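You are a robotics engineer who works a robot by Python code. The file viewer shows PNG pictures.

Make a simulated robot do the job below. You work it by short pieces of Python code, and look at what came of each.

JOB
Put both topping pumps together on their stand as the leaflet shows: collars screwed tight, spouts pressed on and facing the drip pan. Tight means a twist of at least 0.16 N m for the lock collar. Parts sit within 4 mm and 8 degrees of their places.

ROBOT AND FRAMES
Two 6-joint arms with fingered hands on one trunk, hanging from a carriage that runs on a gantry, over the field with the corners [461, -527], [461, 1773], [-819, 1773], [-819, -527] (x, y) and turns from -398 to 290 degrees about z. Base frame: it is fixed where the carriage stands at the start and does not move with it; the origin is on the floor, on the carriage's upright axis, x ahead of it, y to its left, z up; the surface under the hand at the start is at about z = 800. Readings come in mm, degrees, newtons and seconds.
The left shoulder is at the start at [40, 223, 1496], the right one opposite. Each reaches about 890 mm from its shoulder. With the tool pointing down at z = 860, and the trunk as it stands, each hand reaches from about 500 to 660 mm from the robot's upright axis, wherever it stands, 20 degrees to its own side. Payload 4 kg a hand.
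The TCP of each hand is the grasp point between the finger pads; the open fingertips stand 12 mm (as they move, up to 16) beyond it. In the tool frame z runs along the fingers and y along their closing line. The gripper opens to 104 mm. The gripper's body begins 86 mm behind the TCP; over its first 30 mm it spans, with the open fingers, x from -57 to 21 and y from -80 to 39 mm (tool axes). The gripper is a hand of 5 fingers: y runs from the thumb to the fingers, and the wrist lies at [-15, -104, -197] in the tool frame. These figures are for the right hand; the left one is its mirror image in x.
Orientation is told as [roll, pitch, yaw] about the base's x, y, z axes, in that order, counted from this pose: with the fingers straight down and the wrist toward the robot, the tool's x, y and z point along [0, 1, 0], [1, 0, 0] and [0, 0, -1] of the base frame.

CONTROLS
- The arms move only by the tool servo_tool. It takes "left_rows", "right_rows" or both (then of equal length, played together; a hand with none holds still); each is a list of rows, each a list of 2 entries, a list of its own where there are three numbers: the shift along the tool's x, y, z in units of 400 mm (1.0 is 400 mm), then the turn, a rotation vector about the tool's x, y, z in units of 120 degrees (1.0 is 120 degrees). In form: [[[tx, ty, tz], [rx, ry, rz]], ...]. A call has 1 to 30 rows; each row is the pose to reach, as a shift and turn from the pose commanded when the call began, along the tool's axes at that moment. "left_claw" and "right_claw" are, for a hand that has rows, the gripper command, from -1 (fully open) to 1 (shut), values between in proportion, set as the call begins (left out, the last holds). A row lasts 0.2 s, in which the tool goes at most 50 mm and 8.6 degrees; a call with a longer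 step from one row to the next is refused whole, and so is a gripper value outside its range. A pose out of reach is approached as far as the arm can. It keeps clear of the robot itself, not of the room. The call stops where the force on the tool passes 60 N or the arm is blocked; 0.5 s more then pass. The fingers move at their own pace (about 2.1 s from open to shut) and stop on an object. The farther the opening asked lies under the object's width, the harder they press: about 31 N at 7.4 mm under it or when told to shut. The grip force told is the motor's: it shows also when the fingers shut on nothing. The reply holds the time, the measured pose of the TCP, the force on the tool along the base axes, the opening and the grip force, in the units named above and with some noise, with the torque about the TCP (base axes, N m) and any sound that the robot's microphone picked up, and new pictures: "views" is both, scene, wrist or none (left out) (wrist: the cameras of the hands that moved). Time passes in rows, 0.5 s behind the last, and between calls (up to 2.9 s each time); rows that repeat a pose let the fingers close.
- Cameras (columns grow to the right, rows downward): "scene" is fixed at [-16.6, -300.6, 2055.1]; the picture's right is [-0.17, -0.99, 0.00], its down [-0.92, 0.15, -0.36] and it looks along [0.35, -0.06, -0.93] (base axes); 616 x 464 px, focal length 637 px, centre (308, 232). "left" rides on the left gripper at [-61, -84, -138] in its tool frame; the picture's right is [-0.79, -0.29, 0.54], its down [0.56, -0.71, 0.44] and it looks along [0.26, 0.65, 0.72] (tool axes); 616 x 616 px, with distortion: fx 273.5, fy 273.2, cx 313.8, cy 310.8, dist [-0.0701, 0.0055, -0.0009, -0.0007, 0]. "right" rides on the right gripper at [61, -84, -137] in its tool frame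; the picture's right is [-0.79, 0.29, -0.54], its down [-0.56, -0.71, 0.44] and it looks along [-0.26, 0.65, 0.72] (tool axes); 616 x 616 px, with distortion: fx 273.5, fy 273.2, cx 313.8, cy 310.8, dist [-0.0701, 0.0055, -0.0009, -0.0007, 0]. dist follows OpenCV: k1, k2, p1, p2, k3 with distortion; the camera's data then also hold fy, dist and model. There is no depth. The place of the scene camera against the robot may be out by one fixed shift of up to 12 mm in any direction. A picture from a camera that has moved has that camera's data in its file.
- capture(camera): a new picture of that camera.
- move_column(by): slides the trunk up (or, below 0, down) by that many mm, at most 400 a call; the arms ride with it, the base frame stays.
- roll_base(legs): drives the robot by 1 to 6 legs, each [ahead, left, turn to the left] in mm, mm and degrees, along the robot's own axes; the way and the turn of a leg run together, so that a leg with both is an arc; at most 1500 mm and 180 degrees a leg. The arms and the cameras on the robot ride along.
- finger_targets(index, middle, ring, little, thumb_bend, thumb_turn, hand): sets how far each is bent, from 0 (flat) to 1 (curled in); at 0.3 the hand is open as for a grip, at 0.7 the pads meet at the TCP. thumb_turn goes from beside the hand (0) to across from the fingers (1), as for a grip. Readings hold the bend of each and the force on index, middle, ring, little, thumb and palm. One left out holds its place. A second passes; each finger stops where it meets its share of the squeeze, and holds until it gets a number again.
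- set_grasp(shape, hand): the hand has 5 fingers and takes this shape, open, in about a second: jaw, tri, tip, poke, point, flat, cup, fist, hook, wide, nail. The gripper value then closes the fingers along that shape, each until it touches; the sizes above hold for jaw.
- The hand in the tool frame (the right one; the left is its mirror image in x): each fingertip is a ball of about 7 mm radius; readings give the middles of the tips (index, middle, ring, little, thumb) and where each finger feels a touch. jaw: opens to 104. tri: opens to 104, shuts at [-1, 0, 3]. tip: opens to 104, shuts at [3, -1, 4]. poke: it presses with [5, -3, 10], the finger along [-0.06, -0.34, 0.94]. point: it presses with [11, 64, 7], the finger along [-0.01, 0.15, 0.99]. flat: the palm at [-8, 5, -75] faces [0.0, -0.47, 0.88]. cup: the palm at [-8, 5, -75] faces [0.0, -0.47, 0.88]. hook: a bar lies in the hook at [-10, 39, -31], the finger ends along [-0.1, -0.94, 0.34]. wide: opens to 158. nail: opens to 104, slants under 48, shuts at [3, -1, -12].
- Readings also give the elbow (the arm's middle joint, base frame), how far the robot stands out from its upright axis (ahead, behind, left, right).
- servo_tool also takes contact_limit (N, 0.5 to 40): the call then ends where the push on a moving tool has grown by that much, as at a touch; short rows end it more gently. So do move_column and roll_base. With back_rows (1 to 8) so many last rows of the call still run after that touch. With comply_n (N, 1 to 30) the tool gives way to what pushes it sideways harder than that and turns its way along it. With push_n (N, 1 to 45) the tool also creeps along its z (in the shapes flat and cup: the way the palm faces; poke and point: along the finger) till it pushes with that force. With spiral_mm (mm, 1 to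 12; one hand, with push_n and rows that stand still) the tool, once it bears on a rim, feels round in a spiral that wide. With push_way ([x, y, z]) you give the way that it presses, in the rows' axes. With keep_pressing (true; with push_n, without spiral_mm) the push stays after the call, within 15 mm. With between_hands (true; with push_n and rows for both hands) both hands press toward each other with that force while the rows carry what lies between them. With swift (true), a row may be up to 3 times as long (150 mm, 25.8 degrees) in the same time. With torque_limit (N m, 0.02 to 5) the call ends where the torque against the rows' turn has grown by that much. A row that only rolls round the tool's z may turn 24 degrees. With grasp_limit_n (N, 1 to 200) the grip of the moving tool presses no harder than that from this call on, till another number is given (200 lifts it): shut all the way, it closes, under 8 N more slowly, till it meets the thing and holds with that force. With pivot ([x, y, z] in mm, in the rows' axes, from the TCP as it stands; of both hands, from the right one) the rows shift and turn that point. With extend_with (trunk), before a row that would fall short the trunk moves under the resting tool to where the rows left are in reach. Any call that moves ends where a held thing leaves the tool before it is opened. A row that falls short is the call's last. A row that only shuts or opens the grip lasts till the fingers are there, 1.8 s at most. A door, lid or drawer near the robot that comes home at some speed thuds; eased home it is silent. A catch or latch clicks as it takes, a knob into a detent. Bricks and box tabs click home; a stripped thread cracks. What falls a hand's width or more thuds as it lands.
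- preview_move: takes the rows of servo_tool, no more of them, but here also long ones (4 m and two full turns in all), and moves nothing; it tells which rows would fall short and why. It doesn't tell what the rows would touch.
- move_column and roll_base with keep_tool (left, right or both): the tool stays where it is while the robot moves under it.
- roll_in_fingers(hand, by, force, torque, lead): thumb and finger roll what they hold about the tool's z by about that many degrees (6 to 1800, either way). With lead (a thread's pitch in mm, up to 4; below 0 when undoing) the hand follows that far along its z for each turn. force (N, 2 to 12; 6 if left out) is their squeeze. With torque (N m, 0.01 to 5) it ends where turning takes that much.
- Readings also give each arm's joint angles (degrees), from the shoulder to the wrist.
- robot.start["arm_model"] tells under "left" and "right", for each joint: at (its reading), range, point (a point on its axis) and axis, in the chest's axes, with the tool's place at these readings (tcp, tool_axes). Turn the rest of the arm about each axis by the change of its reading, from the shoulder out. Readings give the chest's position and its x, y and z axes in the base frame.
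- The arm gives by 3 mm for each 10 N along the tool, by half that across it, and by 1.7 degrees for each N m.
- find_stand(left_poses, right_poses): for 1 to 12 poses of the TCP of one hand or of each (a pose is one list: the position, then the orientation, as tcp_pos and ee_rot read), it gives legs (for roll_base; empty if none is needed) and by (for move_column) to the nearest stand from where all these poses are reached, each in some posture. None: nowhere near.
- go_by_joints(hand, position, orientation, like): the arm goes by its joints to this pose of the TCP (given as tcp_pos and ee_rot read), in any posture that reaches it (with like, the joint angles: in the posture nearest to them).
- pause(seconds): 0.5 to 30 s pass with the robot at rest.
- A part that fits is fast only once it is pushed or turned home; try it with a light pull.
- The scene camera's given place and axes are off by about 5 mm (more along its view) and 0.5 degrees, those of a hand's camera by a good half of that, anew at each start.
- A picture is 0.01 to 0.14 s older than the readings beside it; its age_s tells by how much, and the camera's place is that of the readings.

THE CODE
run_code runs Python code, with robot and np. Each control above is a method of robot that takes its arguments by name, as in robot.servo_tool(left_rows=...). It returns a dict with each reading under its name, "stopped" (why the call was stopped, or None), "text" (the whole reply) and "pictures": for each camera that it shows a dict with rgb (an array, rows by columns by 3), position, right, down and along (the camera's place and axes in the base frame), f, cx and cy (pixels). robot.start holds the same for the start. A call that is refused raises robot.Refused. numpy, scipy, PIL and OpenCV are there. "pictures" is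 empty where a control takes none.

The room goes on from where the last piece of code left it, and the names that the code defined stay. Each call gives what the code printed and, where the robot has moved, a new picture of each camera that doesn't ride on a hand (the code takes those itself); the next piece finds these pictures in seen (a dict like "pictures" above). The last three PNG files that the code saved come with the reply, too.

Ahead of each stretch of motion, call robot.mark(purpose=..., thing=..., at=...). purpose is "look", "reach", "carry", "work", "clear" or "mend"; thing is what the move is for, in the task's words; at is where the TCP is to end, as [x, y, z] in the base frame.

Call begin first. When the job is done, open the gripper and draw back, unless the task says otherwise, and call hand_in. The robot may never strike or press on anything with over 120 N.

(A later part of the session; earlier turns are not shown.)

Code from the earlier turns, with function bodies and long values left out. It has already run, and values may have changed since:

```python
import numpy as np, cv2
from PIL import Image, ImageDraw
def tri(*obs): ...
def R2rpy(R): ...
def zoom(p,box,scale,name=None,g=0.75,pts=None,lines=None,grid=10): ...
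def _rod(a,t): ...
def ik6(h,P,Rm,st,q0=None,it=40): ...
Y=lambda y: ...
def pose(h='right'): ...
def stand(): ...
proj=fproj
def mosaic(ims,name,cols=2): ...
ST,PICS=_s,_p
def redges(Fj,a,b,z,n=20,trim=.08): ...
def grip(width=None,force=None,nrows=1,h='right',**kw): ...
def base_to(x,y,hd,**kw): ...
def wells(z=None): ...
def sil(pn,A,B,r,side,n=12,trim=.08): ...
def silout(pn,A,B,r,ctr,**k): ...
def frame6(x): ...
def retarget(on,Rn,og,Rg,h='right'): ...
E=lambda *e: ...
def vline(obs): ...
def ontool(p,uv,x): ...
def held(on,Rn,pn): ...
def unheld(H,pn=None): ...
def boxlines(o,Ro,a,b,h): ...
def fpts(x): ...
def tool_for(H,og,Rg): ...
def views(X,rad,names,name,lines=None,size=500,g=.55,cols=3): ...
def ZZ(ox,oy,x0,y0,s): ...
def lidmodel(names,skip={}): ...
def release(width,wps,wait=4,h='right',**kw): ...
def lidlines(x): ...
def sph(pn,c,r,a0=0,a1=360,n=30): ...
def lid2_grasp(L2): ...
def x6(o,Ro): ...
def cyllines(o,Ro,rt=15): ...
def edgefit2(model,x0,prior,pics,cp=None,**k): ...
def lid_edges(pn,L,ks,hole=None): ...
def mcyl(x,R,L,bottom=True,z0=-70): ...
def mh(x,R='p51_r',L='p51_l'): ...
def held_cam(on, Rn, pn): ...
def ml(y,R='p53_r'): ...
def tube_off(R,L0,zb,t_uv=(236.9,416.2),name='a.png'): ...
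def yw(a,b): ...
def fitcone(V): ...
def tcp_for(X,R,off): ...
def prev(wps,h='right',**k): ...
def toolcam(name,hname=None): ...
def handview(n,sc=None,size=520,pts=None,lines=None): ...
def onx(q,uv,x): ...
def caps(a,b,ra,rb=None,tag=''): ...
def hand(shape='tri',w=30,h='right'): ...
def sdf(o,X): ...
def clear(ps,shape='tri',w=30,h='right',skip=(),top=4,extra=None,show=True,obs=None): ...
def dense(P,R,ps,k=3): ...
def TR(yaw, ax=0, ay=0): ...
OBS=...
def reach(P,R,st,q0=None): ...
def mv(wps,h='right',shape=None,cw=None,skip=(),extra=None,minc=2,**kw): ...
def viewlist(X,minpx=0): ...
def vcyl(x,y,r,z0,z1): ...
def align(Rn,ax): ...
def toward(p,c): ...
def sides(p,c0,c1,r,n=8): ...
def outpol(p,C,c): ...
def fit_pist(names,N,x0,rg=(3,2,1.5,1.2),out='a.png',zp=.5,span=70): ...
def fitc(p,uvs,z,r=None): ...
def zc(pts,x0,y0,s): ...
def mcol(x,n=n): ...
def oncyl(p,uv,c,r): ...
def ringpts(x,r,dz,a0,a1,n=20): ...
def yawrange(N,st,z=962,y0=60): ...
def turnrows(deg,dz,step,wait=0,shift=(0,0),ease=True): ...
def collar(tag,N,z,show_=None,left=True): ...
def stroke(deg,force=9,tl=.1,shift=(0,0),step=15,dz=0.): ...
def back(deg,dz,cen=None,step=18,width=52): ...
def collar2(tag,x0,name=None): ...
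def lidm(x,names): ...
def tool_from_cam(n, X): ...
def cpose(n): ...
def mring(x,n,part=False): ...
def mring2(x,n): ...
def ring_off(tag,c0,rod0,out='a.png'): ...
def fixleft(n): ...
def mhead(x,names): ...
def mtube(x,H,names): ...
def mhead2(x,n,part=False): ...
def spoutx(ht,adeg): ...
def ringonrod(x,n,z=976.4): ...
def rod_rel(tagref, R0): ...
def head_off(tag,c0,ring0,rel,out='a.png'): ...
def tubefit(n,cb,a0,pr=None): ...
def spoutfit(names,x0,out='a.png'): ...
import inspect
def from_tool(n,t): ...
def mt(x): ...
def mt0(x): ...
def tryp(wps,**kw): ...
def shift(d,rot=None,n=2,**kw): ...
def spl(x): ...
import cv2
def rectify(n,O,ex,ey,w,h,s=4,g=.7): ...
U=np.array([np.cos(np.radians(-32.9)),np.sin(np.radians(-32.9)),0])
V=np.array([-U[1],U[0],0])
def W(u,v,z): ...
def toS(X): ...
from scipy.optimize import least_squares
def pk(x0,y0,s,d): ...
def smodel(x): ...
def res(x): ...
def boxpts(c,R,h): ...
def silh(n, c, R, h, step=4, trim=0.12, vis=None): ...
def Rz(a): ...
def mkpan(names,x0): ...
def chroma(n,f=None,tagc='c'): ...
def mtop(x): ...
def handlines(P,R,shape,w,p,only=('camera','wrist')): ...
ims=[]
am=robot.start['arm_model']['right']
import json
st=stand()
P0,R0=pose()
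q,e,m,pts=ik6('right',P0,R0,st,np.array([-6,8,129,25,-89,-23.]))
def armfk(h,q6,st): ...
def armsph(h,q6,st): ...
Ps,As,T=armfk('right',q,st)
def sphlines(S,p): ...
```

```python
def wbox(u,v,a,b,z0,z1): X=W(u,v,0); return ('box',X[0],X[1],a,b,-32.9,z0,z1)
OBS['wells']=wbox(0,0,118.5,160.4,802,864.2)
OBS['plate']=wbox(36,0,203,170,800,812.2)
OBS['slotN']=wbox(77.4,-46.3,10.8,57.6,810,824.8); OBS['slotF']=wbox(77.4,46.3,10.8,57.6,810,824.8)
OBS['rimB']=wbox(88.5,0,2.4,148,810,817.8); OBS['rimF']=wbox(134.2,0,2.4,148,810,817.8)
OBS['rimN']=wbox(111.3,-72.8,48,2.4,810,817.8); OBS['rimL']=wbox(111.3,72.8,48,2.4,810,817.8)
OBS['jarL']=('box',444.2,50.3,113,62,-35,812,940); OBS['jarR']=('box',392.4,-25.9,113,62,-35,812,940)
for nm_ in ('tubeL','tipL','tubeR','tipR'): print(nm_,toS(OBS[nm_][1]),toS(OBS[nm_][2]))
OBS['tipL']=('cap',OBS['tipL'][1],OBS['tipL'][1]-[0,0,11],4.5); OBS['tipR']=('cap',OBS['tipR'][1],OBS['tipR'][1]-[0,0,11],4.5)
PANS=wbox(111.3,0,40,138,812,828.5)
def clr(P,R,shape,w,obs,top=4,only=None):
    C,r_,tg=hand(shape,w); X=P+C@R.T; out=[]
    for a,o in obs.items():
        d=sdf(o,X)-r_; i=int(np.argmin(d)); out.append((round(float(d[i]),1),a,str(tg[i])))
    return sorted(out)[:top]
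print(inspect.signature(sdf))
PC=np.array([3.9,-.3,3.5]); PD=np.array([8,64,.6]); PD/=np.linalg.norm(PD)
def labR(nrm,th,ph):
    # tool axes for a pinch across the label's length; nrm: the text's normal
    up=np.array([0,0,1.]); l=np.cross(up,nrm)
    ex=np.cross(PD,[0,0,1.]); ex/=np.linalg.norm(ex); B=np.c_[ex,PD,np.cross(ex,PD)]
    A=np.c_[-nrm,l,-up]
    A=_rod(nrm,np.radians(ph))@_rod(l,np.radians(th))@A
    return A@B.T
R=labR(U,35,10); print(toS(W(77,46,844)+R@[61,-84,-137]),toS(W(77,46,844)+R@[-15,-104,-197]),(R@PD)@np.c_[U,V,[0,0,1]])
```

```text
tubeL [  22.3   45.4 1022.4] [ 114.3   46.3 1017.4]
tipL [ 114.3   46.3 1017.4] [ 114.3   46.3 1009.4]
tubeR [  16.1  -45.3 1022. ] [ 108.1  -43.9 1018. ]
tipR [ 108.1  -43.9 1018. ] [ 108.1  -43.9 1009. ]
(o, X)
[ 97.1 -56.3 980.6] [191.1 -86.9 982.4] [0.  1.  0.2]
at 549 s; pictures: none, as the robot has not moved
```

```python
obs={a:OBS[a] for a in ('wells','plate','slotN','slotF','jarL','jarR','neckL','neckR','headL','headR','tubeL','tipL','tubeR','tipR')}; obs['pan']=PANS
for v_ in (46.3,-46.3):
    print('v',v_)
    for ph in (0,8,14):
        for th in (15,25,30,35,40,45,50):
            R=labR(U,th,ph); o={}
            for dz in (0,8,16,22):
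                for a,b,c in clr(W(77.4,v_,843+dz)-R@PC,R,'tip',58,obs,20):
                    if b not in o or a<o[b][0]: o[b]=(a,c)
            print(ph,th,sorted([(a[0],b,a[1]) for b,a in o.items()])[:5])
```

```text
v 46.3
0 15 [(-23.7, 'tipR', 'wrist'), (-23.2, 'tubeR', 'wrist'), (9.8, 'headR', 'camera'), (10.1, 'wells', 'thumbtip'), (12.4, 'slotF', 'thumbtip')]
0 25 [(-18.0, 'tubeR', 'camera'), (-5.5, 'tipR', 'wrist'), (10.2, 'wells', 'thumbtip'), (12.5, 'slotF', 'thumbtip'), (12.7, 'jarL', 'indextip')]
0 30 [(-17.9, 'tubeR', 'camera'), (-3.8, 'tipR', 'camera'), (10.2, 'wells', 'thumbtip'), (12.6, 'slotF', 'thumbtip'), (12.7, 'jarL', 'indextip')]
0 35 [(-18.8, 'tubeR', 'camera'), (-18.6, 'tipR', 'camera'), (10.3, 'wells', 'thumbtip'), (12.6, 'slotF', 'thumbtip'), (12.7, 'jarL', 'indextip')]
0 40 [(-9.3, 'tipR', 'camera'), (-8.3, 'tubeR', 'camera'), (10.3, 'wells', 'thumbtip'), (12.4, 'pan', 'ring'), (12.6, 'slotF', 'thumbtip')]
0 45 [(3.1, 'tipR', 'camera'), (3.9, 'tubeR', 'camera'), (8.0, 'pan', 'ring'), (10.3, 'wells', 'thumbtip'), (12.6, 'slotF', 'thumbtip')]
0 50 [(3.6, 'pan', 'ring'), (10.4, 'wells', 'thumbtip'), (12.7, 'slotF', 'thumbtip'), (12.8, 'jarL', 'indextip'), (15.0, 'tipR', 'camera')]
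8 15 [(-19.0, 'tipR', 'wrist'), (-15.6, 'tubeR', 'wrist'), (7.7, 'slotF', 'thumbtip'), (9.9, 'pan', 'thumbtip'), (10.1, 'wells', 'thumbtip')]
8 25 [(-10.6, 'tipR', 'camera'), (-7.9, 'tubeR', 'camera'), (7.8, 'slotF', 'thumbtip'), (9.9, 'pan', 'thumbtip'), (10.2, 'wells', 'thumbtip')]
8 30 [(-7.9, 'tubeR', 'camera'), (-5.1, 'tipR', 'camera'), (7.8, 'slotF', 'thumbtip'), (9.9, 'pan', 'thumbtip'), (10.2, 'wells', 'thumbtip')]
8 35 [(-10.5, 'tipR', 'camera'), (-7.2, 'tubeR', 'camera'), (7.9, 'slotF', 'thumbtip'), (9.9, 'pan', 'thumbtip'), (10.3, 'wells', 'thumbtip')]
8 40 [(-8.5, 'tipR', 'camera'), (-3.2, 'tubeR', 'camera'), (7.9, 'slotF', 'thumbtip'), (9.6, 'pan', 'thumbtip'), (10.3, 'wells', 'thumbtip')]
8 45 [(2.8, 'tipR', 'camera'), (7.8, 'tubeR', 'camera'), (7.9, 'slotF', 'thumbtip'), (9.3, 'pan', 'thumbtip'), (10.3, 'wells', 'thumbtip')]
8 50 [(6.1, 'pan', 'ring'), (8.0, 'slotF', 'thumbtip'), (10.4, 'wells', 'thumbtip'), (12.6, 'jarL', 'indextip'), (15.7, 'tipR', 'camera')]
14 15 [(-11.1, 'tipR', 'wrist'), (-2.6, 'tubeR', 'wrist'), (4.2, 'slotF', 'thumbtip'), (8.1, 'pan', 'thumbtip'), (10.1, 'wells', 'thumbtip')]
14 25 [(4.2, 'slotF', 'thumbtip'), (5.9, 'tipR', 'camera'), (8.0, 'pan', 'thumbtip'), (10.2, 'wells', 'thumbtip'), (10.6, 'tubeR', 'camera')]
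14 30 [(4.3, 'slotF', 'thumbtip'), (7.7, 'pan', 'thumbtip'), (10.1, 'tipR', 'camera'), (10.2, 'wells', 'thumbtip'), (10.5, 'tubeR', 'camera')]
14 35 [(4.3, 'slotF', 'thumbtip'), (5.2, 'tipR', 'camera'), (7.3, 'pan', 'thumbtip'), (10.3, 'wells', 'thumbtip'), (11.1, 'tubeR', 'camera')]
14 40 [(4.3, 'slotF', 'thumbtip'), (6.7, 'pan', 'thumbtip'), (6.7, 'tipR', 'camera'), (10.3, 'wells', 'thumbtip'), (12.4, 'jarL', 'indextip')]
14 45 [(4.4, 'slotF', 'thumbtip'), (6.1, 'pan', 'thumbtip'), (10.3, 'wells', 'thumbtip'), (12.4, 'jarL', 'indextip'), (14.1, 'tipR', 'camera')]
14 50 [(4.4, 'slotF', 'thumbtip'), (5.3, 'pan', 'thumbtip'), (10.4, 'wells', 'thumbtip'), (12.4, 'jarL', 'indextip'), (15.1, 'plate', 'thumbtip')]
v -46.3
0 15 [(10.3, 'wells', 'thumbtip'), (12.4, 'slotN', 'thumbtip'), (13.0, 'pan', 'indextip'), (14.5, 'jarR', 'indextip'), (17.4, 'tipR', 'palm')]
0 25 [(10.3, 'wells', 'thumbtip'), (12.5, 'slotN', 'thumbtip'), (13.0, 'pan', 'indextip'), (14.5, 'jarR', 'indextip'), (22.8, 'jarL', 'index')]
0 30 [(10.4, 'wells', 'thumbtip'), (12.6, 'slotN', 'thumbtip'), (13.0, 'pan', 'indextip'), (14.5, 'jarR', 'indextip'), (23.6, 'jarL', 'index')]
0 35 [(10.4, 'wells', 'thumbtip'), (12.6, 'slotN', 'thumbtip'), (13.0, 'pan', 'indextip'), (14.6, 'jarR', 'indextip'), (23.6, 'plate', 'indextip')]
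0 40 [(10.4, 'wells', 'thumbtip'), (12.4, 'pan', 'ring'), (12.6, 'slotN', 'thumbtip'), (14.6, 'jarR', 'indextip'), (23.6, 'plate', 'indextip')]
0 45 [(8.0, 'pan', 'ring'), (10.5, 'wells', 'thumbtip'), (12.6, 'slotN', 'thumbtip'), (14.6, 'jarR', 'indextip'), (21.6, 'plate', 'little')]
0 50 [(3.6, 'pan', 'ring'), (10.5, 'wells', 'thumbtip'), (12.7, 'slotN', 'thumbtip'), (14.6, 'jarR', 'indextip'), (15.8, 'plate', 'little')]
8 15 [(7.7, 'slotN', 'thumbtip'), (10.2, 'wells', 'thumbtip'), (14.4, 'jarR', 'indextip'), (14.4, 'pan', 'thumbtip'), (18.6, 'plate', 'thumbtip')]
8 25 [(7.8, 'slotN', 'thumbtip'), (10.3, 'wells', 'thumbtip'), (14.4, 'jarR', 'indextip'), (14.4, 'pan', 'thumbtip'), (18.7, 'plate', 'thumbtip')]
8 30 [(7.8, 'slotN', 'thumbtip'), (10.3, 'wells', 'thumbtip'), (14.4, 'jarR', 'indextip'), (14.4, 'pan', 'thumbtip'), (18.7, 'plate', 'thumbtip')]
8 35 [(7.9, 'slotN', 'thumbtip'), (10.4, 'wells', 'thumbtip'), (14.4, 'pan', 'thumbtip'), (14.5, 'jarR', 'indextip'), (18.7, 'plate', 'thumbtip')]
8 40 [(7.9, 'slotN', 'thumbtip'), (10.4, 'wells', 'thumbtip'), (14.3, 'pan', 'thumbtip'), (14.5, 'jarR', 'indextip'), (18.8, 'plate', 'thumbtip')]
8 45 [(7.9, 'slotN', 'thumbtip'), (10.5, 'pan', 'ring'), (10.5, 'wells', 'thumbtip'), (14.5, 'jarR', 'indextip'), (18.8, 'plate', 'thumbtip')]
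8 50 [(6.1, 'pan', 'ring'), (8.0, 'slotN', 'thumbtip'), (10.5, 'wells', 'thumbtip'), (14.5, 'jarR', 'indextip'), (17.0, 'plate', 'little')]
14 15 [(4.2, 'slotN', 'thumbtip'), (10.2, 'wells', 'thumbtip'), (12.5, 'pan', 'thumbtip'), (14.2, 'jarR', 'indextip'), (14.8, 'plate', 'thumbtip')]
14 25 [(4.2, 'slotN', 'thumbtip'), (10.2, 'wells', 'thumbtip'), (12.5, 'pan', 'thumbtip'), (14.2, 'jarR', 'indextip'), (14.9, 'plate', 'thumbtip')]
14 30 [(4.3, 'slotN', 'thumbtip'), (10.3, 'wells', 'thumbtip'), (12.5, 'pan', 'thumbtip'), (14.2, 'jarR', 'indextip'), (15.0, 'plate', 'thumbtip')]
14 35 [(4.3, 'slotN', 'thumbtip'), (10.3, 'wells', 'thumbtip'), (12.5, 'pan', 'thumbtip'), (14.3, 'jarR', 'indextip'), (15.0, 'plate', 'thumbtip')]
14 40 [(4.3, 'slotN', 'thumbtip'), (10.4, 'wells', 'thumbtip'), (12.5, 'pan', 'thumbtip'), (14.3, 'jarR', 'indextip'), (15.0, 'plate', 'thumbtip')]
14 45 [(4.4, 'slotN', 'thumbtip'), (10.4, 'wells', 'thumbtip'), (12.3, 'pan', 'ring'), (14.3, 'jarR', 'indextip'), (15.1, 'plate', 'thumbtip')]
14 50 [(4.4, 'slotN', 'thumbtip'), (8.0, 'pan', 'ring'), (10.4, 'wells', 'thumbtip'), (14.3, 'jarR', 'indextip'), (15.1, 'plate', 'thumbtip')]
at 549 s; pictures: none, as the robot has not moved
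```

```python
import time
XN=np.array([-1.,0,0])
def labP(c,nrm,th,ph): R=labR(nrm,th,ph); return (np.array(c)-R@PC,R)
T={'panPick':(np.array([276.4,-446.6,827]),Y(-4)),'panPick2':(np.array([276.4,-446.6,827]),Y(176)),'panPlace':(W(111.3,0,829),Y(147.1)),
   'Opick':labP([380,-315,843],XN,47,8),'Oplace':labP(W(77.4,46.3,843),U,47,8),
   'Bpick':labP([379,-240,843],XN,25,0),'Bplace':labP(W(77.4,-46.3,843),U,25,0)}
t0=time.time()
for a,(P,R) in T.items(): print(a,reach(P,R,stand()))
print(time.time()-t0)
for a,(P,R) in T.items():
    f=robot.find_stand(right_poses=[[*map(float,P),*map(float,R2rpy(R))]]); print(a,f['text'][:200])
```

```text
panPick (array([-46.,  43.,  74.,  -9.,  -1.,  71.]), 24.7, 20)
panPick2 (array([  -6.,   41.,   61.,   48.,  -99., -172.]), 25.6, 0)
panPlace (array([  41.,    7.,   27.,   30.,  -93., -139.]), 39.0, 7)
Opick (array([-22.,  12.,  73., -63., -55., 172.]), 23.8, 0)
Oplace (array([ 33.,  16.,  32.,  75., -75., -52.]), 46.1, 12)
Bpick (array([-16.,   5.,  86., -39., -72., 140.]), 0.0, 28)
Bplace (array([ 12.,  20.,  67.,  61., -69., -41.]), 0.0, 43)
0.0918886661529541
panPick legs: [[0.0, -75.0, 0.0]]
by: 0.0
panPick2 legs: [[75.0, 0.0, 0.0]]
by: -100.0
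panPlace legs: [[150.0, 0.0, 0.0]]
by: -100.0
Opick legs: []
by: 0.0
Oplace legs: []
by: -400.0
Bpick legs: []
by: 0.0
Bplace legs: []
by: -200.0
at 549 s; pictures: scene
```

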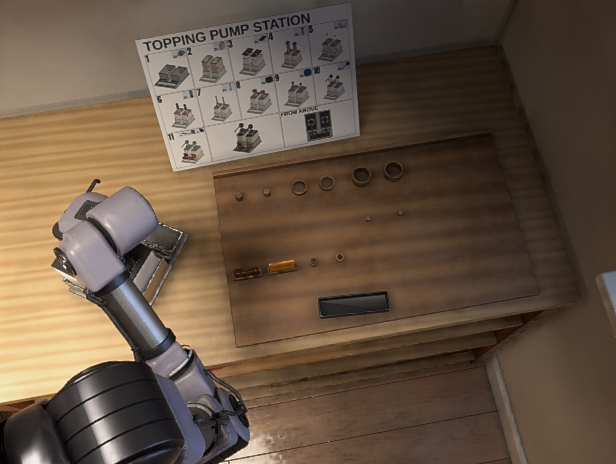

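```python
seeds=[np.array(s,float) for s in ([-5,20,70,0,-40,0],[-20,10,90,-40,-70,120],[20,20,70,60,-70,-50],[20,15,70,40,-90,-130],[-30,40,80,0,-30,60])]
def bestik(P,R,st,h='right',sd=None):
    best=None
    for s in (sd or seeds):
        q,e,m,pts=ik6(h,P,R,st,s)
        if e<.5 and q[4]<-12:
            m=min(m,q[1]+8)
            if best is None or m>best[0]: best=(m,q)
            if sd is None and m>10: break
    return best
res_={}
t0=time.time()
grid=[(x_,y_,z_,h_) for x_ in (-70,30,130) for y_ in (-250,-130,-30,70,170) for z_ in (1453,1350) for h_ in (0,20,40,60)]
for st_ in grid:
    res_[st_]={a:(lambda b:None if b is None else int(b[0]))(bestik(P,R,st_)) for a,(P,R) in T.items() if a!='panPick2'}
    if time.time()-t0>100: break
print(time.time()-t0,len(res_))
sc=lambda d,ks:min(-99 if d[a] is None else d[a] for a in ks)
for ks in (['panPick','panPlace'],['Opick','Oplace'],['Bpick','Bplace'],['Opick','Oplace','Bpick','Bplace'],list(res_[grid[0]])):
    print(ks)
    for s_ in sorted(res_,key=lambda s:-sc(res_[s],ks))[:6]: print('  ',s_,res_[s_])
```

```text
40.554524660110474 120
['panPick', 'panPlace']
   (30, -30, 1453, 20) {'panPick': 6, 'panPlace': 6, 'Opick': None, 'Oplace': 15, 'Bpick': -4, 'Bplace': 15}
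   (30, -250, 1453, 40) {'panPick': 7, 'panPlace': 5, 'Opick': -12, 'Oplace': 12, 'Bpick': None, 'Bplace': 4}
   (130, 170, 1453, 0) {'panPick': 8, 'panPlace': 5, 'Opick': 2, 'Oplace': 17, 'Bpick': 14, 'Bplace': 24}
   (130, 70, 1453, 60) {'panPick': 2, 'panPlace': 18, 'Opick': 3, 'Oplace': 7, 'Bpick': 0, 'Bplace': None}
   (30, 70, 1350, 0) {'panPick': 0, 'panPlace': -3, 'Opick': 10, 'Oplace': 7, 'Bpick': -6, 'Bplace': 9}
   (130, -130, 1453, 20) {'panPick': 1, 'panPlace': -8, 'Opick': -10, 'Oplace': 1, 'Bpick': None, 'Bplace': -5}
['Opick', 'Oplace']
   (30, 170, 1350, 0) {'panPick': None, 'panPlace': None, 'Opick': 17, 'Oplace': 17, 'Bpick': 14, 'Bplace': 22}
   (-70, -30, 1453, 60) {'panPick': None, 'panPlace': 32, 'Opick': 16, 'Oplace': 20, 'Bpick': None, 'Bplace': 25}
   (30, 70, 1453, 40) {'panPick': None, 'panPlace': 21, 'Opick': 16, 'Oplace': 43, 'Bpick': 4, 'Bplace': 30}
   (130, 170, 1453, 20) {'panPick': None, 'panPlace': 9, 'Opick': 15, 'Oplace': 36, 'Bpick': 12, 'Bplace': 35}
   (30, 170, 1453, 40) {'panPick': None, 'panPlace': 26, 'Opick': 12, 'Oplace': 28, 'Bpick': None, 'Bplace': 23}
   (130, 70, 1453, 20) {'panPick': None, 'panPlace': 7, 'Opick': 11, 'Oplace': 25, 'Bpick': 4, 'Bplace': 29}
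['Bpick', 'Bplace']
   (-70, 170, 1350, 20) {'panPick': None, 'panPlace': 4, 'Opick': None, 'Oplace': None, 'Bpick': 30, 'Bplace': 42}
   (-70, 170, 1453, 20) {'panPick': None, 'panPlace': None, 'Opick': None, 'Oplace': None, 'Bpick': 28, 'Bplace': 36}
   (30, 170, 1453, 20) {'panPick': None, 'panPlace': 11, 'Opick': 8, 'Oplace': 3, 'Bpick': 21, 'Bplace': 43}
   (30, 170, 1350, 20) {'panPick': None, 'panPlace': None, 'Opick': None, 'Oplace': 34, 'Bpick': 19, 'Bplace': 39}
   (-70, 70, 1350, 20) {'panPick': None, 'panPlace': 6, 'Opick': 9, 'Oplace': 24, 'Bpick': 16, 'Bplace': 36}
   (130, 170, 1350, 0) {'panPick': None, 'panPlace': None, 'Opick': None, 'Oplace': 17, 'Bpick': 16, 'Bplace': 28}
['Opick', 'Oplace', 'Bpick', 'Bplace']
   (30, 170, 1350, 0) {'panPick': None, 'panPlace': None, 'Opick': 17, 'Oplace': 17, 'Bpick': 14, 'Bplace': 22}
   (130, 170, 1453, 20) {'panPick': None, 'panPlace': 9, 'Opick': 15, 'Oplace': 36, 'Bpick': 12, 'Bplace': 35}
   (-70, 70, 1350, 20) {'panPick': None, 'panPlace': 6, 'Opick': 9, 'Oplace': 24, 'Bpick': 16, 'Bplace': 36}
   (30, 70, 1453, 40) {'panPick': None, 'panPlace': 21, 'Opick': 16, 'Oplace': 43, 'Bpick': 4, 'Bplace': 30}
   (130, 70, 1453, 20) {'panPick': None, 'panPlace': 7, 'Opick': 11, 'Oplace': 25, 'Bpick': 4, 'Bplace': 29}
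   (30, -30, 1453, 40) {'panPick': None, 'panPlace': 18, 'Opick': 7, 'Oplace': 34, 'Bpick': 3, 'Bplace': 35}
['panPick', 'panPlace', 'Opick', 'Oplace', 'Bpick', 'Bplace']
   (130, 170, 1453, 0) {'panPick': 8, 'panPlace': 5, 'Opick': 2, 'Oplace': 17, 'Bpick': 14, 'Bplace': 24}
   (30, 70, 1350, 0) {'panPick': 0, 'panPlace': -3, 'Opick': 10, 'Oplace': 7, 'Bpick': -6, 'Bplace': 9}
   (-70, -250, 1453, 0) {'panPick': -5, 'panPlace': None, 'Opick': None, 'Oplace': None, 'Bpick': None, 'Bplace': None}
   (-70, -250, 1453, 20) {'panPick': 7, 'panPlace': None, 'Opick': None, 'Oplace': None, 'Bpick': None, 'Bplace': -3}
   (-70, -250, 1453, 40) {'panPick': 16, 'panPlace': None, 'Opick': None, 'Oplace': None, 'Bpick': -7, 'Bplace': 13}
   (-70, -250, 1453, 60) {'panPick': 3, 'panPlace': None, 'Opick': 2, 'Oplace': 5, 'Bpick': 3, 'Bplace': 33}
at 549 s; pictures: none, as the robot has not moved
```

```python
from scipy.spatial.transform import Rotation as Rot
AM={}
for h_ in ('left','right'):
    am=robot.start['arm_model'][h_]; idx=[0,1,3,4,5,6]
    AM[h_]=dict(p=np.array([am['point'][i] for i in idx]),a=np.array([np.array(am['axis'][i])/np.linalg.norm(am['axis'][i]) for i in idx]),at=np.array([am['at'][i] for i in idx]),rg=np.array([am['range'][i] for i in idx]),tcp=np.array(am['tcp']),Rt=np.array(am['tool_axes']).T)
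    A=AM[h_]; A['K']=np.array([[[0,-a[2],a[1]],[a[2],0,-a[0]],[-a[1],a[0],0]] for a in A['a']]); A['K2']=A['K']@A['K']
def fkc(h,q):
    A=AM[h]; d=np.radians(q-A['at']); Rs_=np.eye(3)+np.sin(d)[:,None,None]*A['K']+(1-np.cos(d))[:,None,None]*A['K2']
    R=np.eye(3); t=np.zeros(3); Ps=np.empty((6,3)); As=np.empty((6,3))
    for i in range(6):
        p=A['p'][i]; Ps[i]=R@p+t; As[i]=R@A['a'][i]; R=R@Rs_[i]; t=Ps[i]-R@p
    return R@A['tcp']+t,R@A['Rt'],Ps,As
def ikn(h,P,Rm,st,q0,it=40):
    Rb=Rz(st[3]); Pc=Rb.T@(P-np.array(st[:3])); Rc_=Rb.T@Rm; q=np.array(q0,float); rg=AM[h]['rg']
    for i in range(it):
        Tp,TRm,Ps,As=fkc(h,q); e=np.r_[Pc-Tp,cv2.Rodrigues(Rc_@TRm.T)[0].ravel()*300]; en=np.linalg.norm(e)
        if en<.05: break
        J=np.r_[np.cross(As,Tp-Ps).T,As.T*300]
        dq=np.degrees(np.linalg.solve(J.T@J+np.eye(6)*(20+min(en,100)*20),J.T@e)); mx=np.abs(dq).max()
        q=np.clip(q+dq*min(1,25/mx),rg[:,0],rg[:,1])
    return q,en,np.minimum(q-rg[:,0],rg[:,1]-q).min()
print(ikn('right',*pose(),stand(),[-5,20,100,0,-60,0]),ST['r']['right_joint angles'])
SD={'panPick':[-40,30,90,0,-30,40],'panPick2':[-6,41,61,48,-99,-160],'panPlace':[30,10,50,30,-90,-130],'Opick':[-22,12,73,-63,-55,160],'Oplace':[33,16,50,75,-75,-52],'Bpick':[-16,5,86,-39,-72,140],'Bplace':[12,20,67,61,-69,-41]}
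t0=time.time(); res_={}
grid=[(x_,y_,z_,h_) for x_ in (-70,-10,50,110,170) for y_ in (-250,-170,-90,-10,60,130,200) for z_ in (1453,1400,1350) for h_ in (0,20,35,50,65)]
for st_ in grid:
    d={}
    for a,(P,R) in T.items():
        q,e,m=ikn('right',P,R,st_,SD[a],25); d[a]=(int(min(m,q[1]+10,-q[4],q[2]-10)),q) if e<1 else (-99,q)
    res_[st_]=d
print(time.time()-t0)
sc=lambda d,ks:min(d[a][0] for a in ks)
for ks in (['panPick','panPlace'],['panPick2','panPlace'],['Opick','Oplace','Bpick','Bplace'],['panPlace','Opick','Oplace','Bpick','Bplace'],['panPick','panPlace','Opick','Oplace','Bpick','Bplace'],['panPick2','panPlace','Opick','Oplace','Bpick','Bplace']):
    print(ks)
    for s_ in sorted(res_,key=lambda s:-sc(res_[s],ks))[:6]: print('  ',s_,{a:b[0] for a,b in res_[s_].items()})
```

```text
(array([ -4.2,   6.7, 132.9,  24.7, -94.4, -20.4]), np.float64(0.007447298787769908), np.float64(11.052921368294648)) [-4.2, 7.2, 0.0, 133.1, 24.9, -94.5, -19.9]
26.578887224197388
['panPick', 'panPlace']
   (110, 200, 1453, 0) {'panPick': 18, 'panPick2': -99, 'panPlace': 7, 'Opick': -99, 'Oplace': 20, 'Bpick': 20, 'Bplace': 29}
   (-10, -250, 1453, 50) {'panPick': 5, 'panPick2': 21, 'panPlace': 19, 'Opick': -99, 'Oplace': 25, 'Bpick': -6, 'Bplace': 19}
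   (50, 200, 1400, 0) {'panPick': 8, 'panPick2': -99, 'panPlace': 5, 'Opick': 3, 'Oplace': 10, 'Bpick': 21, 'Bplace': 28}
   (-10, -250, 1350, 35) {'panPick': 4, 'panPick2': 10, 'panPlace': 5, 'Opick': -99, 'Oplace': 11, 'Bpick': -99, 'Bplace': 4}
   (-10, -90, 1400, 20) {'panPick': 6, 'panPick2': 7, 'panPlace': 4, 'Opick': 0, 'Oplace': 12, 'Bpick': -11, 'Bplace': 10}
   (-10, 130, 1350, 0) {'panPick': 6, 'panPick2': -99, 'panPlace': 4, 'Opick': 21, 'Oplace': -99, 'Bpick': 8, 'Bplace': 19}
['panPick2', 'panPlace']
   (-10, -250, 1453, 50) {'panPick': 5, 'panPick2': 21, 'panPlace': 19, 'Opick': -99, 'Oplace': 25, 'Bpick': -6, 'Bplace': 19}
   (-70, -90, 1400, 35) {'panPick': -99, 'panPick2': 22, 'panPlace': 18, 'Opick': -99, 'Oplace': 29, 'Bpick': 4, 'Bplace': 31}
   (-10, -90, 1453, 35) {'panPick': 2, 'panPick2': 23, 'panPlace': 18, 'Opick': -99, 'Oplace': 26, 'Bpick': 0, 'Bplace': 25}
   (-10, -10, 1453, 35) {'panPick': -99, 'panPick2': 16, 'panPlace': 17, 'Opick': -99, 'Oplace': 33, 'Bpick': 10, 'Bplace': 37}
   (50, -250, 1453, 50) {'panPick': 1, 'panPick2': 16, 'panPlace': 15, 'Opick': -99, 'Oplace': 21, 'Bpick': -99, 'Bplace': 13}
   (50, -90, 1453, 35) {'panPick': -99, 'panPick2': 15, 'panPlace': 15, 'Opick': -99, 'Oplace': 24, 'Bpick': -5, 'Bplace': 21}
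['Opick', 'Oplace', 'Bpick', 'Bplace']
   (-70, 60, 1350, 20) {'panPick': -99, 'panPick2': 11, 'panPlace': 6, 'Opick': 10, 'Oplace': 29, 'Bpick': 16, 'Bplace': 36}
   (50, 200, 1350, 0) {'panPick': -99, 'panPick2': -99, 'panPlace': -99, 'Opick': 10, 'Oplace': 17, 'Bpick': 23, 'Bplace': 24}
   (50, 130, 1400, 0) {'panPick': 3, 'panPick2': -99, 'panPlace': 4, 'Opick': 8, 'Oplace': 15, 'Bpick': 8, 'Bplace': 20}
   (50, 130, 1350, 0) {'panPick': -99, 'panPick2': -99, 'panPlace': -99, 'Opick': 18, 'Oplace': 16, 'Bpick': 7, 'Bplace': 21}
   (110, 130, 1350, 0) {'panPick': -99, 'panPick2': 0, 'panPlace': -99, 'Opick': 8, 'Oplace': 17, 'Bpick': 7, 'Bplace': 23}
   (-10, 60, 1350, 20) {'panPick': -99, 'panPick2': 16, 'panPlace': -99, 'Opick': 5, 'Oplace': 30, 'Bpick': 13, 'Bplace': 38}
['panPlace', 'Opick', 'Oplace', 'Bpick', 'Bplace']
   (-70, 60, 1350, 20) {'panPick': -99, 'panPick2': 11, 'panPlace': 6, 'Opick': 10, 'Oplace': 29, 'Bpick': 16, 'Bplace': 36}
   (50, 130, 1400, 0) {'panPick': 3, 'panPick2': -99, 'panPlace': 4, 'Opick': 8, 'Oplace': 15, 'Bpick': 8, 'Bplace': 20}
   (-70, -90, 1350, 35) {'panPick': -99, 'panPick2': -99, 'panPlace': 7, 'Opick': 7, 'Oplace': 31, 'Bpick': 3, 'Bplace': 34}
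   (-70, -10, 1350, 20) {'panPick': -99, 'panPick2': 11, 'panPlace': 12, 'Opick': 13, 'Oplace': 22, 'Bpick': 3, 'Bplace': 25}
   (50, 200, 1400, 0) {'panPick': 8, 'panPick2': -99, 'panPlace': 5, 'Opick': 3, 'Oplace': 10, 'Bpick': 21, 'Bplace': 28}
   (-70, 130, 1350, 20) {'panPick': -99, 'panPick2': -99, 'panPlace': 4, 'Opick': 2, 'Oplace': 26, 'Bpick': 28, 'Bplace': 41}
['panPick', 'panPlace', 'Opick', 'Oplace', 'Bpick', 'Bplace']
   (50, 130, 1400, 0) {'panPick': 3, 'panPick2': -99, 'panPlace': 4, 'Opick': 8, 'Oplace': 15, 'Bpick': 8, 'Bplace': 20}
   (50, 200, 1400, 0) {'panPick': 8, 'panPick2': -99, 'panPlace': 5, 'Opick': 3, 'Oplace': 10, 'Bpick': 21, 'Bplace': 28}
   (50, 60, 1400, 0) {'panPick': 11, 'panPick2': -99, 'panPlace': -2, 'Opick': 10, 'Oplace': 8, 'Bpick': -3, 'Bplace': 9}
   (-10, -90, 1400, 20) {'panPick': 6, 'panPick2': 7, 'panPlace': 4, 'Opick': 0, 'Oplace': 12, 'Bpick': -11, 'Bplace': 10}
   (-70, -250, 1453, 0) {'panPick': -3, 'panPick2': 0, 'panPlace': -99, 'Opick': -99, 'Oplace': -99, 'Bpick': -99, 'Bplace': -99}
   (-70, -250, 1453, 20) {'panPick': 9, 'panPick2': -99, 'panPlace': -99, 'Opick': -99, 'Oplace': -99, 'Bpick': -99, 'Bplace': -1}
['panPick2', 'panPlace', 'Opick', 'Oplace', 'Bpick', 'Bplace']
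   (-70, 60, 1350, 20) {'panPick': -99, 'panPick2': 11, 'panPlace': 6, 'Opick': 10, 'Oplace': 29, 'Bpick': 16, 'Bplace': 36}
   (-70, -10, 1350, 20) {'panPick': -99, 'panPick2': 11, 'panPlace': 12, 'Opick': 13, 'Oplace': 22, 'Bpick': 3, 'Bplace': 25}
   (-10, -10, 1400, 20) {'panPick': -99, 'panPick2': 17, 'panPlace': 10, 'Opick': 2, 'Oplace': 20, 'Bpick': 0, 'Bplace': 23}
   (-10, -10, 1350, 20) {'panPick': -99, 'panPick2': 24, 'panPlace': 0, 'Opick': 10, 'Oplace': 22, 'Bpick': -1, 'Bplace': 25}
   (-70, -250, 1350, 50) {'panPick': -99, 'panPick2': 2, 'panPlace': 16, 'Opick': 0, 'Oplace': 31, 'Bpick': -2, 'Bplace': 29}
   (-70, -170, 1350, 35) {'panPick': -99, 'panPick2': 24, 'panPlace': 14, 'Opick': 0, 'Oplace': 22, 'Bpick': -6, 'Bplace': 21}
at 549 s; pictures: none, as the robot has not moved
```

```python
PL={'p117_r':pk(250,185,9,{'B_f+':(413,97),'B_f-':(813,597),'B_b+':(438,90),'B_b-':(833,583),'H_tf+':(117,385),'H_bf+':(64,462),'H_tf-':(545,925),'H_bf-':(478,985),'H_tb-':(632,862)}),
 'p60_r':pk(245,490,5,{'B_f+':(294,184),'B_b+':(310,146),'B_f-':(623,407),'B_b-':(635,378),'O_f+':(757,495),'O_b+':(768,460),'H_tf+':(77,160),'H_tb+':(138,38),'H_bf+':(43,143),'H_bb+':(98,35)})}
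for a in ('B_f+','B_f-','B_b+','B_b-','H_tf+','H_bf+'):
    print(a,tri([(PICS[n_],PL[n_][a]) for n_ in PL]) if False else '',end='')
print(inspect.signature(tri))
zoom(PICS['p49_r'],(0,400,160,530),7,name='a.png',g=.6,grid=10)
zoom(PICS['p11_r'],(185,470,320,540),9,name='b.png',g=.6,grid=10)
zoom(PICS['p116_r'],(240,230,370,380),7,name='c.png',g=.6,grid=10)
```

```text
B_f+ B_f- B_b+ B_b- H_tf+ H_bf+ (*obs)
at 549 s; pictures: a.png, b.png, c.png
```

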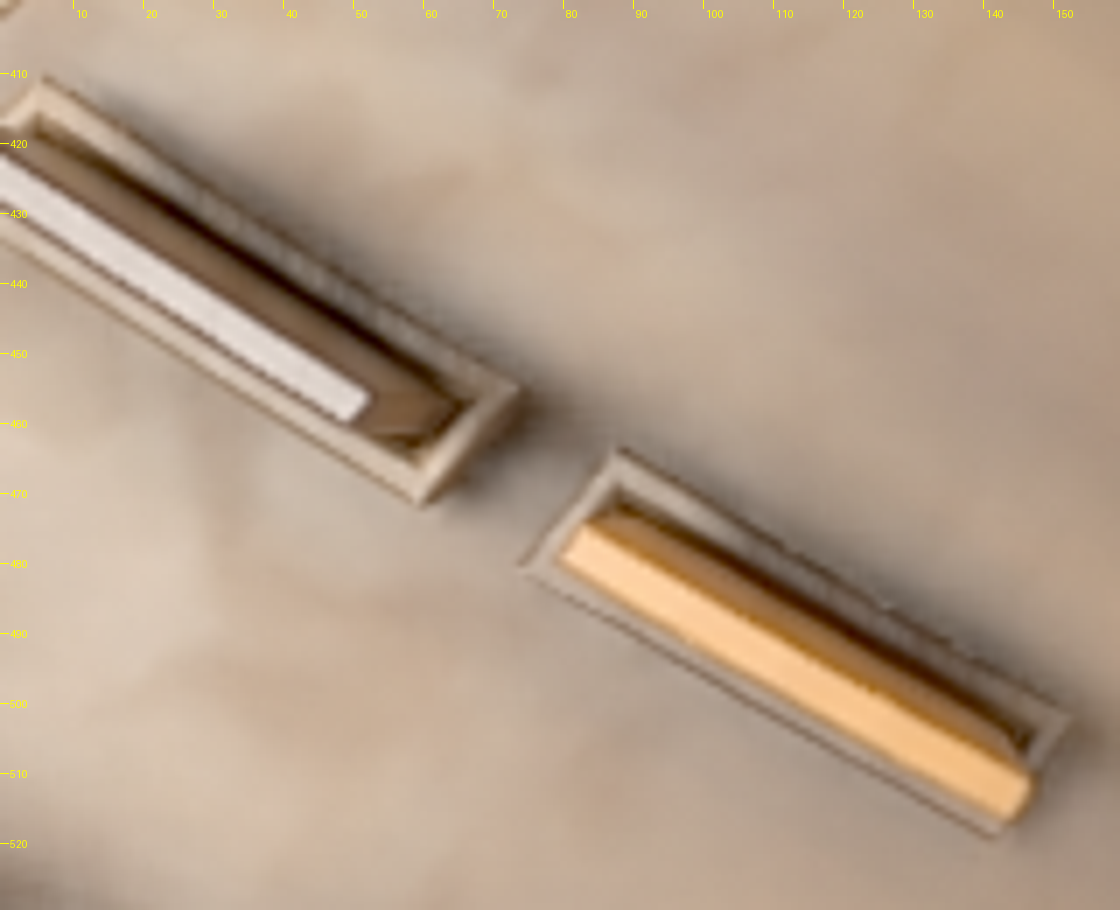

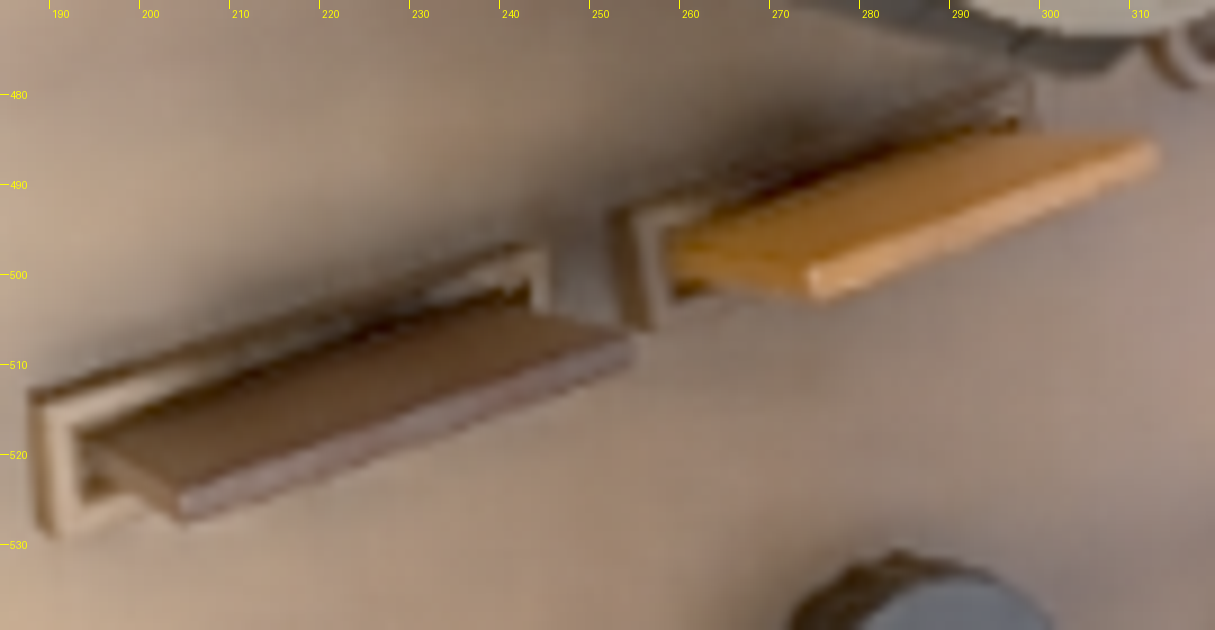

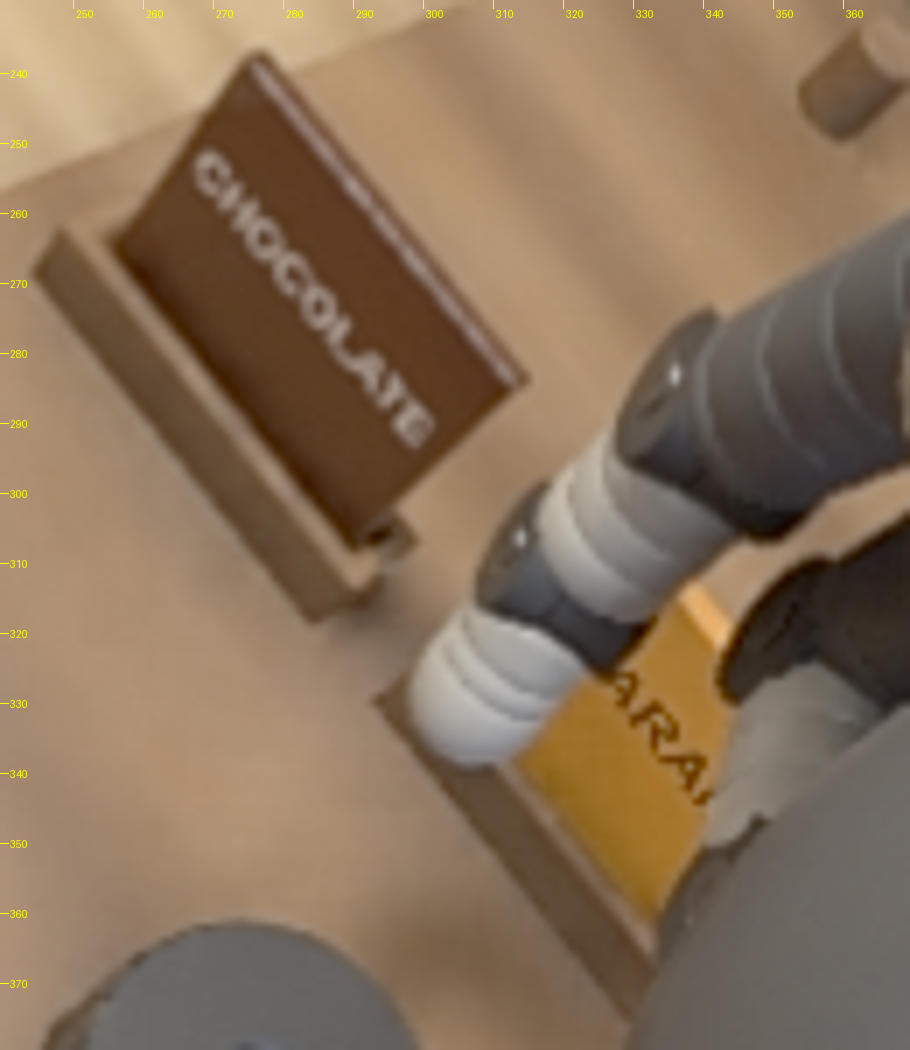

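```python
PL['p49_r']=pk(0,400,7,{'B_f-':(348,426),'B_b-':(374,396),'O_f+':(556,556),'O_b+':(584,520),'O_f-':(1011,824),'O_b-':(1040,785),'H_tb+':(44,80),'H_tb-':(520,390),'H_tf-':(422,503),'G_tb+':(620,450),'G_tf+':(520,568),'G_tb-':(1074,715),'G_tf-':(994,838)})
PL['p11_r']=pk(185,470,9,{'B_b+':(178,494),'B_f+':(183,526),'B_b-':(632,334),'B_f-':(636,362),'O_b+':(806,272),'O_f+':(812,303),'O_b-':(1153,138),'O_f-':(1160,165),'H_tb+':(46,403),'H_tf+':(58,543),'H_bb+':(26,392),'H_tb-':(545,250),'G_tb+':(636,212),'G_tf+':(650,333),'G_bb+':(610,208)})
PL['p116_r']=pk(240,230,7,{'B_f+':(248,55),'B_b+':(267,50),'B_f-':(511,392),'B_b-':(531,379),'H_tf+':(62,228),'H_bf+':(32,272),'H_bf-':(314,626),'H_tf-':(352,594),'H_tb-':(418,546),'G_bf+':(372,703),'O_f+':(676,590)})
def lmodel(x):
    bx,by,ba,ox,oy,oa,L,t,zt,hx,hy,gx,gy,hw,hl,hz,zb=x[:17]; M={}
    for tg,cx,cy,a in (('B',bx,by,ba),('O',ox,oy,oa)):
        for s1,k1 in ((-1,'f'),(1,'b')):
            for s2,k2 in ((1,'+'),(-1,'-')): M[tg+'_'+k1+k2]=np.array([cx,cy,zt])+Rz(a)@[s1*t/2,s2*L/2,0]
    for tg,cx,cy in (('H',hx,hy),('G',gx,gy)):
        for z_,k0 in ((hz,'t'),(zb,'b')):
            for s1,k1 in ((-1,'f'),(1,'b')):
                for s2,k2 in ((1,'+'),(-1,'-')): M[tg+'_'+k0+k1+k2]=np.array([cx+s1*hw/2,cy+s2*hl/2,z_])
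    return M
names=list(PL)
def res(x):
    M=lmodel(x); o=[]
    for i,n_ in enumerate(names):
        dd=x[17+3*i:20+3*i]
        for a,b in PL[n_].items(): o+=list((proj(PICS[n_],M[a]+dd)-b)/.5)
        o+=list(dd/1.2)
    return np.array(o+[(x[16]-812.5)/.7])
x0=np.r_[379,-240,0,380,-312,0,50,4,850,379,-240,380,-312,14,60,820,812.5,np.zeros(3*len(names))]
s_=least_squares(res,x0,loss='soft_l1'); LM_=s_.x[:17]
print(dict(zip('bx,by,ba,ox,oy,oa,L,t,zt,hx,hy,gx,gy,hw,hl,hz,zb'.split(','),LM_.round(1).tolist()))); print(s_.x[17:].reshape(-1,3)); print(np.sqrt(np.mean(res(s_.x)**2)))
```

```text
{'bx': 375.2, 'by': -245.5, 'ba': -0.2, 'ox': 375.2, 'oy': -317.3, 'oa': 0.2, 'L': 49.4, 't': 3.3, 'zt': 861.7, 'hx': 375.2, 'hy': -245.3, 'gx': 375.3, 'gy': -317.2, 'hw': 13.7, 'hl': 59.4, 'hz': 823.3, 'zb': 812.5}
[[ 0.4  0.4 -0.3]
 [-0.5  0.1 -0.5]
 [ 0.4 -0.4  0.2]
 [-0.5  0.8 -0.2]
 [ 0.1 -1.1  0.8]]
1.5510657663973513
at 549 s; pictures: none, as the robot has not moved
```

```python
OBS['labB']=('box',375.2,-245.5,4,50,0,812,862); OBS['labO']=('box',375.2,-317.3,4,50,0,812,862)
OBS['holdB']=('box',375.2,-245.3,14,60,0,812,823.5); OBS['holdO']=('box',375.2,-317.2,14,60,0,812,823.5)
for z0 in (843,847,851):
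  for ph in (0,8,12,16):
    row=[]
    for th in (25,30,35,40,45,50,55):
        R=labR(U,th,ph); o=[]
        for du,dz in ((0,0),(0,8),(0,17),(10,20),(25,22),(45,22),(70,22)):
            o+=[(a,b) for a,b,c in clr(W(77.4+du,46.3,z0+dz)-R@PC,R,'tip',58,obs,20) if b in('tipR','tubeR','tipL','tubeL','pan','plate','slotF')]
        a=min(o); cam=min(x for x in o if x[1][0]=='t'); row.append('%d:%.0f%s/%.0f'%(th,a[0],a[1][:2],cam[0]))
    print(z0,ph,row)
```

```text
843 0 ['25:-18tu/-18', '30:-18tu/-18', '35:-19tu/-19', '40:-9ti/-9', '45:3ti/3', '50:4pa/15', '55:-1pa/28']
843 8 ['25:-9ti/-9', '30:-9ti/-9', '35:-10ti/-10', '40:-7ti/-7', '45:4ti/4', '50:6pa/17', '55:2pa/31']
843 12 ['25:0ti/0', '30:0ti/0', '35:0ti/0', '40:4ti/4', '45:6sl/12', '50:6sl/23', '55:3pa/36']
843 16 ['25:3sl/11', '30:3sl/11', '35:3sl/12', '40:3sl/15', '45:3sl/22', '50:3sl/31', '55:3pa/43']
847 0 ['25:-18tu/-18', '30:-18tu/-18', '35:-19tu/-19', '40:-9ti/-9', '45:3ti/3', '50:8pa/15', '55:3pa/27']
847 8 ['25:-10ti/-10', '30:-9ti/-9', '35:-10ti/-10', '40:-8ti/-8', '45:3ti/3', '50:10pa/16', '55:6pa/29']
847 12 ['25:-0ti/-0', '30:-0ti/-0', '35:-1ti/-1', '40:2ti/2', '45:9sl/10', '50:9sl/22', '55:7pa/34']
847 16 ['25:6sl/10', '30:6sl/10', '35:7sl/10', '40:7sl/13', '45:7sl/19', '50:7sl/29', '55:7sl/40']
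851 0 ['25:-16tu/-16', '30:-16tu/-16', '35:-16tu/-16', '40:-9ti/-9', '45:3ti/3', '50:12pa/15', '55:7pa/27']
851 8 ['25:-11tu/-11', '30:-11tu/-11', '35:-10ti/-10', '40:-8ti/-8', '45:2ti/2', '50:13pa/15', '55:9pa/28']
851 12 ['25:-1ti/-1', '30:-0ti/-0', '35:-1ti/-1', '40:0ti/0', '45:9ti/9', '50:13sl/20', '55:9pa/32']
851 16 ['25:9ti/9', '30:9ti/9', '35:9ti/9', '40:10sl/11', '45:10sl/17', '50:10sl/27', '55:10pa/38']
at 549 s; pictures: none, as the robot has not moved
```

```python
def mkT(thO=50,phO=4,thB=25):
    return {'panPick':(np.array([276.4,-446.6,827]),Y(-4)),'panPick2':(np.array([276.4,-446.6,827]),Y(176)),'panPlace':(W(111.3,0,829),Y(147.1)),
   'Opick':labP([375.2,-317.3,851],XN,thO,phO),'Oplace':labP(W(77.4,46.3,851),U,thO,phO),
   'Bpick':labP([375.2,-245.5,851],XN,thB,0),'Bplace':labP(W(77.4,-46.3,851),U,thB,0)}
T=mkT()
def score(st_,ks,T=T,det=False):
    d={}
    for a in ks:
        q,e,m=ikn('right',*T[a],st_,SD[a],30); d[a]=(round(float(min(m,q[1]+10,-q[4]-5,q[2]-15)-e),1),q.round().tolist())
    return d if det else min(b[0] for b in d.values())
from scipy.optimize import minimize
for ks in (['panPick2','panPlace','Opick','Oplace','Bpick','Bplace'],['Opick','Oplace','Bpick','Bplace'],['panPick2','panPlace'],['panPick','panPlace']):
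    best=None
    for s0 in ([-50,30,1350,20],[30,130,1380,5],[-10,-90,1420,30]):
        o=minimize(lambda s:-score(s*[50,50,50,10]+s0,ks),np.zeros(4),method='Nelder-Mead',options=dict(maxfev=160,initial_simplex=np.r_[np.zeros((1,4)),np.eye(4)]))
        if best is None or o.fun<best[0]: best=(o.fun,o.x*[50,50,50,10]+s0)
    print(ks,best); print(score(best[1],ks,det=True))
```

```text
['panPick2', 'panPlace', 'Opick', 'Oplace', 'Bpick', 'Bplace'] (np.float64(-11.5), array([ -76.4,   34.1, 1344.8,   18.9]))
{'panPick2': (11.7, [-21.0, 58.0, 91.0, 72.0, -103.0, -157.0]), 'panPlace': (11.5, [50.0, 6.0, 27.0, 30.0, -103.0, -133.0]), 'Opick': (11.5, [-30.0, 13.0, 102.0, -51.0, -64.0, 161.0]), 'Oplace': (21.1, [41.0, 15.0, 36.0, 70.0, -85.0, -37.0]), 'Bpick': (12.0, [-15.0, 2.0, 108.0, -39.0, -89.0, 125.0]), 'Bplace': (31.3, [10.0, 21.0, 91.0, 58.0, -81.0, -22.0])}
['Opick', 'Oplace', 'Bpick', 'Bplace'] (np.float64(-19.3), array([ -91.2,   90.4, 1287.9,   13.8]))
{'Opick': (19.8, [-28.0, 23.0, 110.0, -39.0, -68.0, 152.0]), 'Oplace': (20.5, [47.0, 15.0, 36.0, 68.0, -93.0, -35.0]), 'Bpick': (19.3, [-10.0, 9.0, 113.0, -32.0, -96.0, 116.0]), 'Bplace': (25.9, [18.0, 24.0, 90.0, 62.0, -89.0, -22.0])}
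['panPick2', 'panPlace'] (np.float64(-23.3), array([ -37.2,  -66.9, 1456.1,   37.4]))
{'panPick2': (23.3, [-43.0, 47.0, 92.0, 71.0, -78.0, -149.0]), 'panPlace': (23.3, [31.0, 13.0, 38.0, 43.0, -92.0, -126.0])}
['panPick', 'panPlace'] (np.float64(-9.1), array([  28.6,  224.6, 1365.9,   -4.5]))
{'panPick': (12.2, [-34.0, 67.0, 81.0, 95.0, -17.0, -30.0]), 'panPlace': (9.1, [49.0, -1.0, 24.0, 17.0, -106.0, -151.0])}
at 549 s; pictures: none, as the robot has not moved
```

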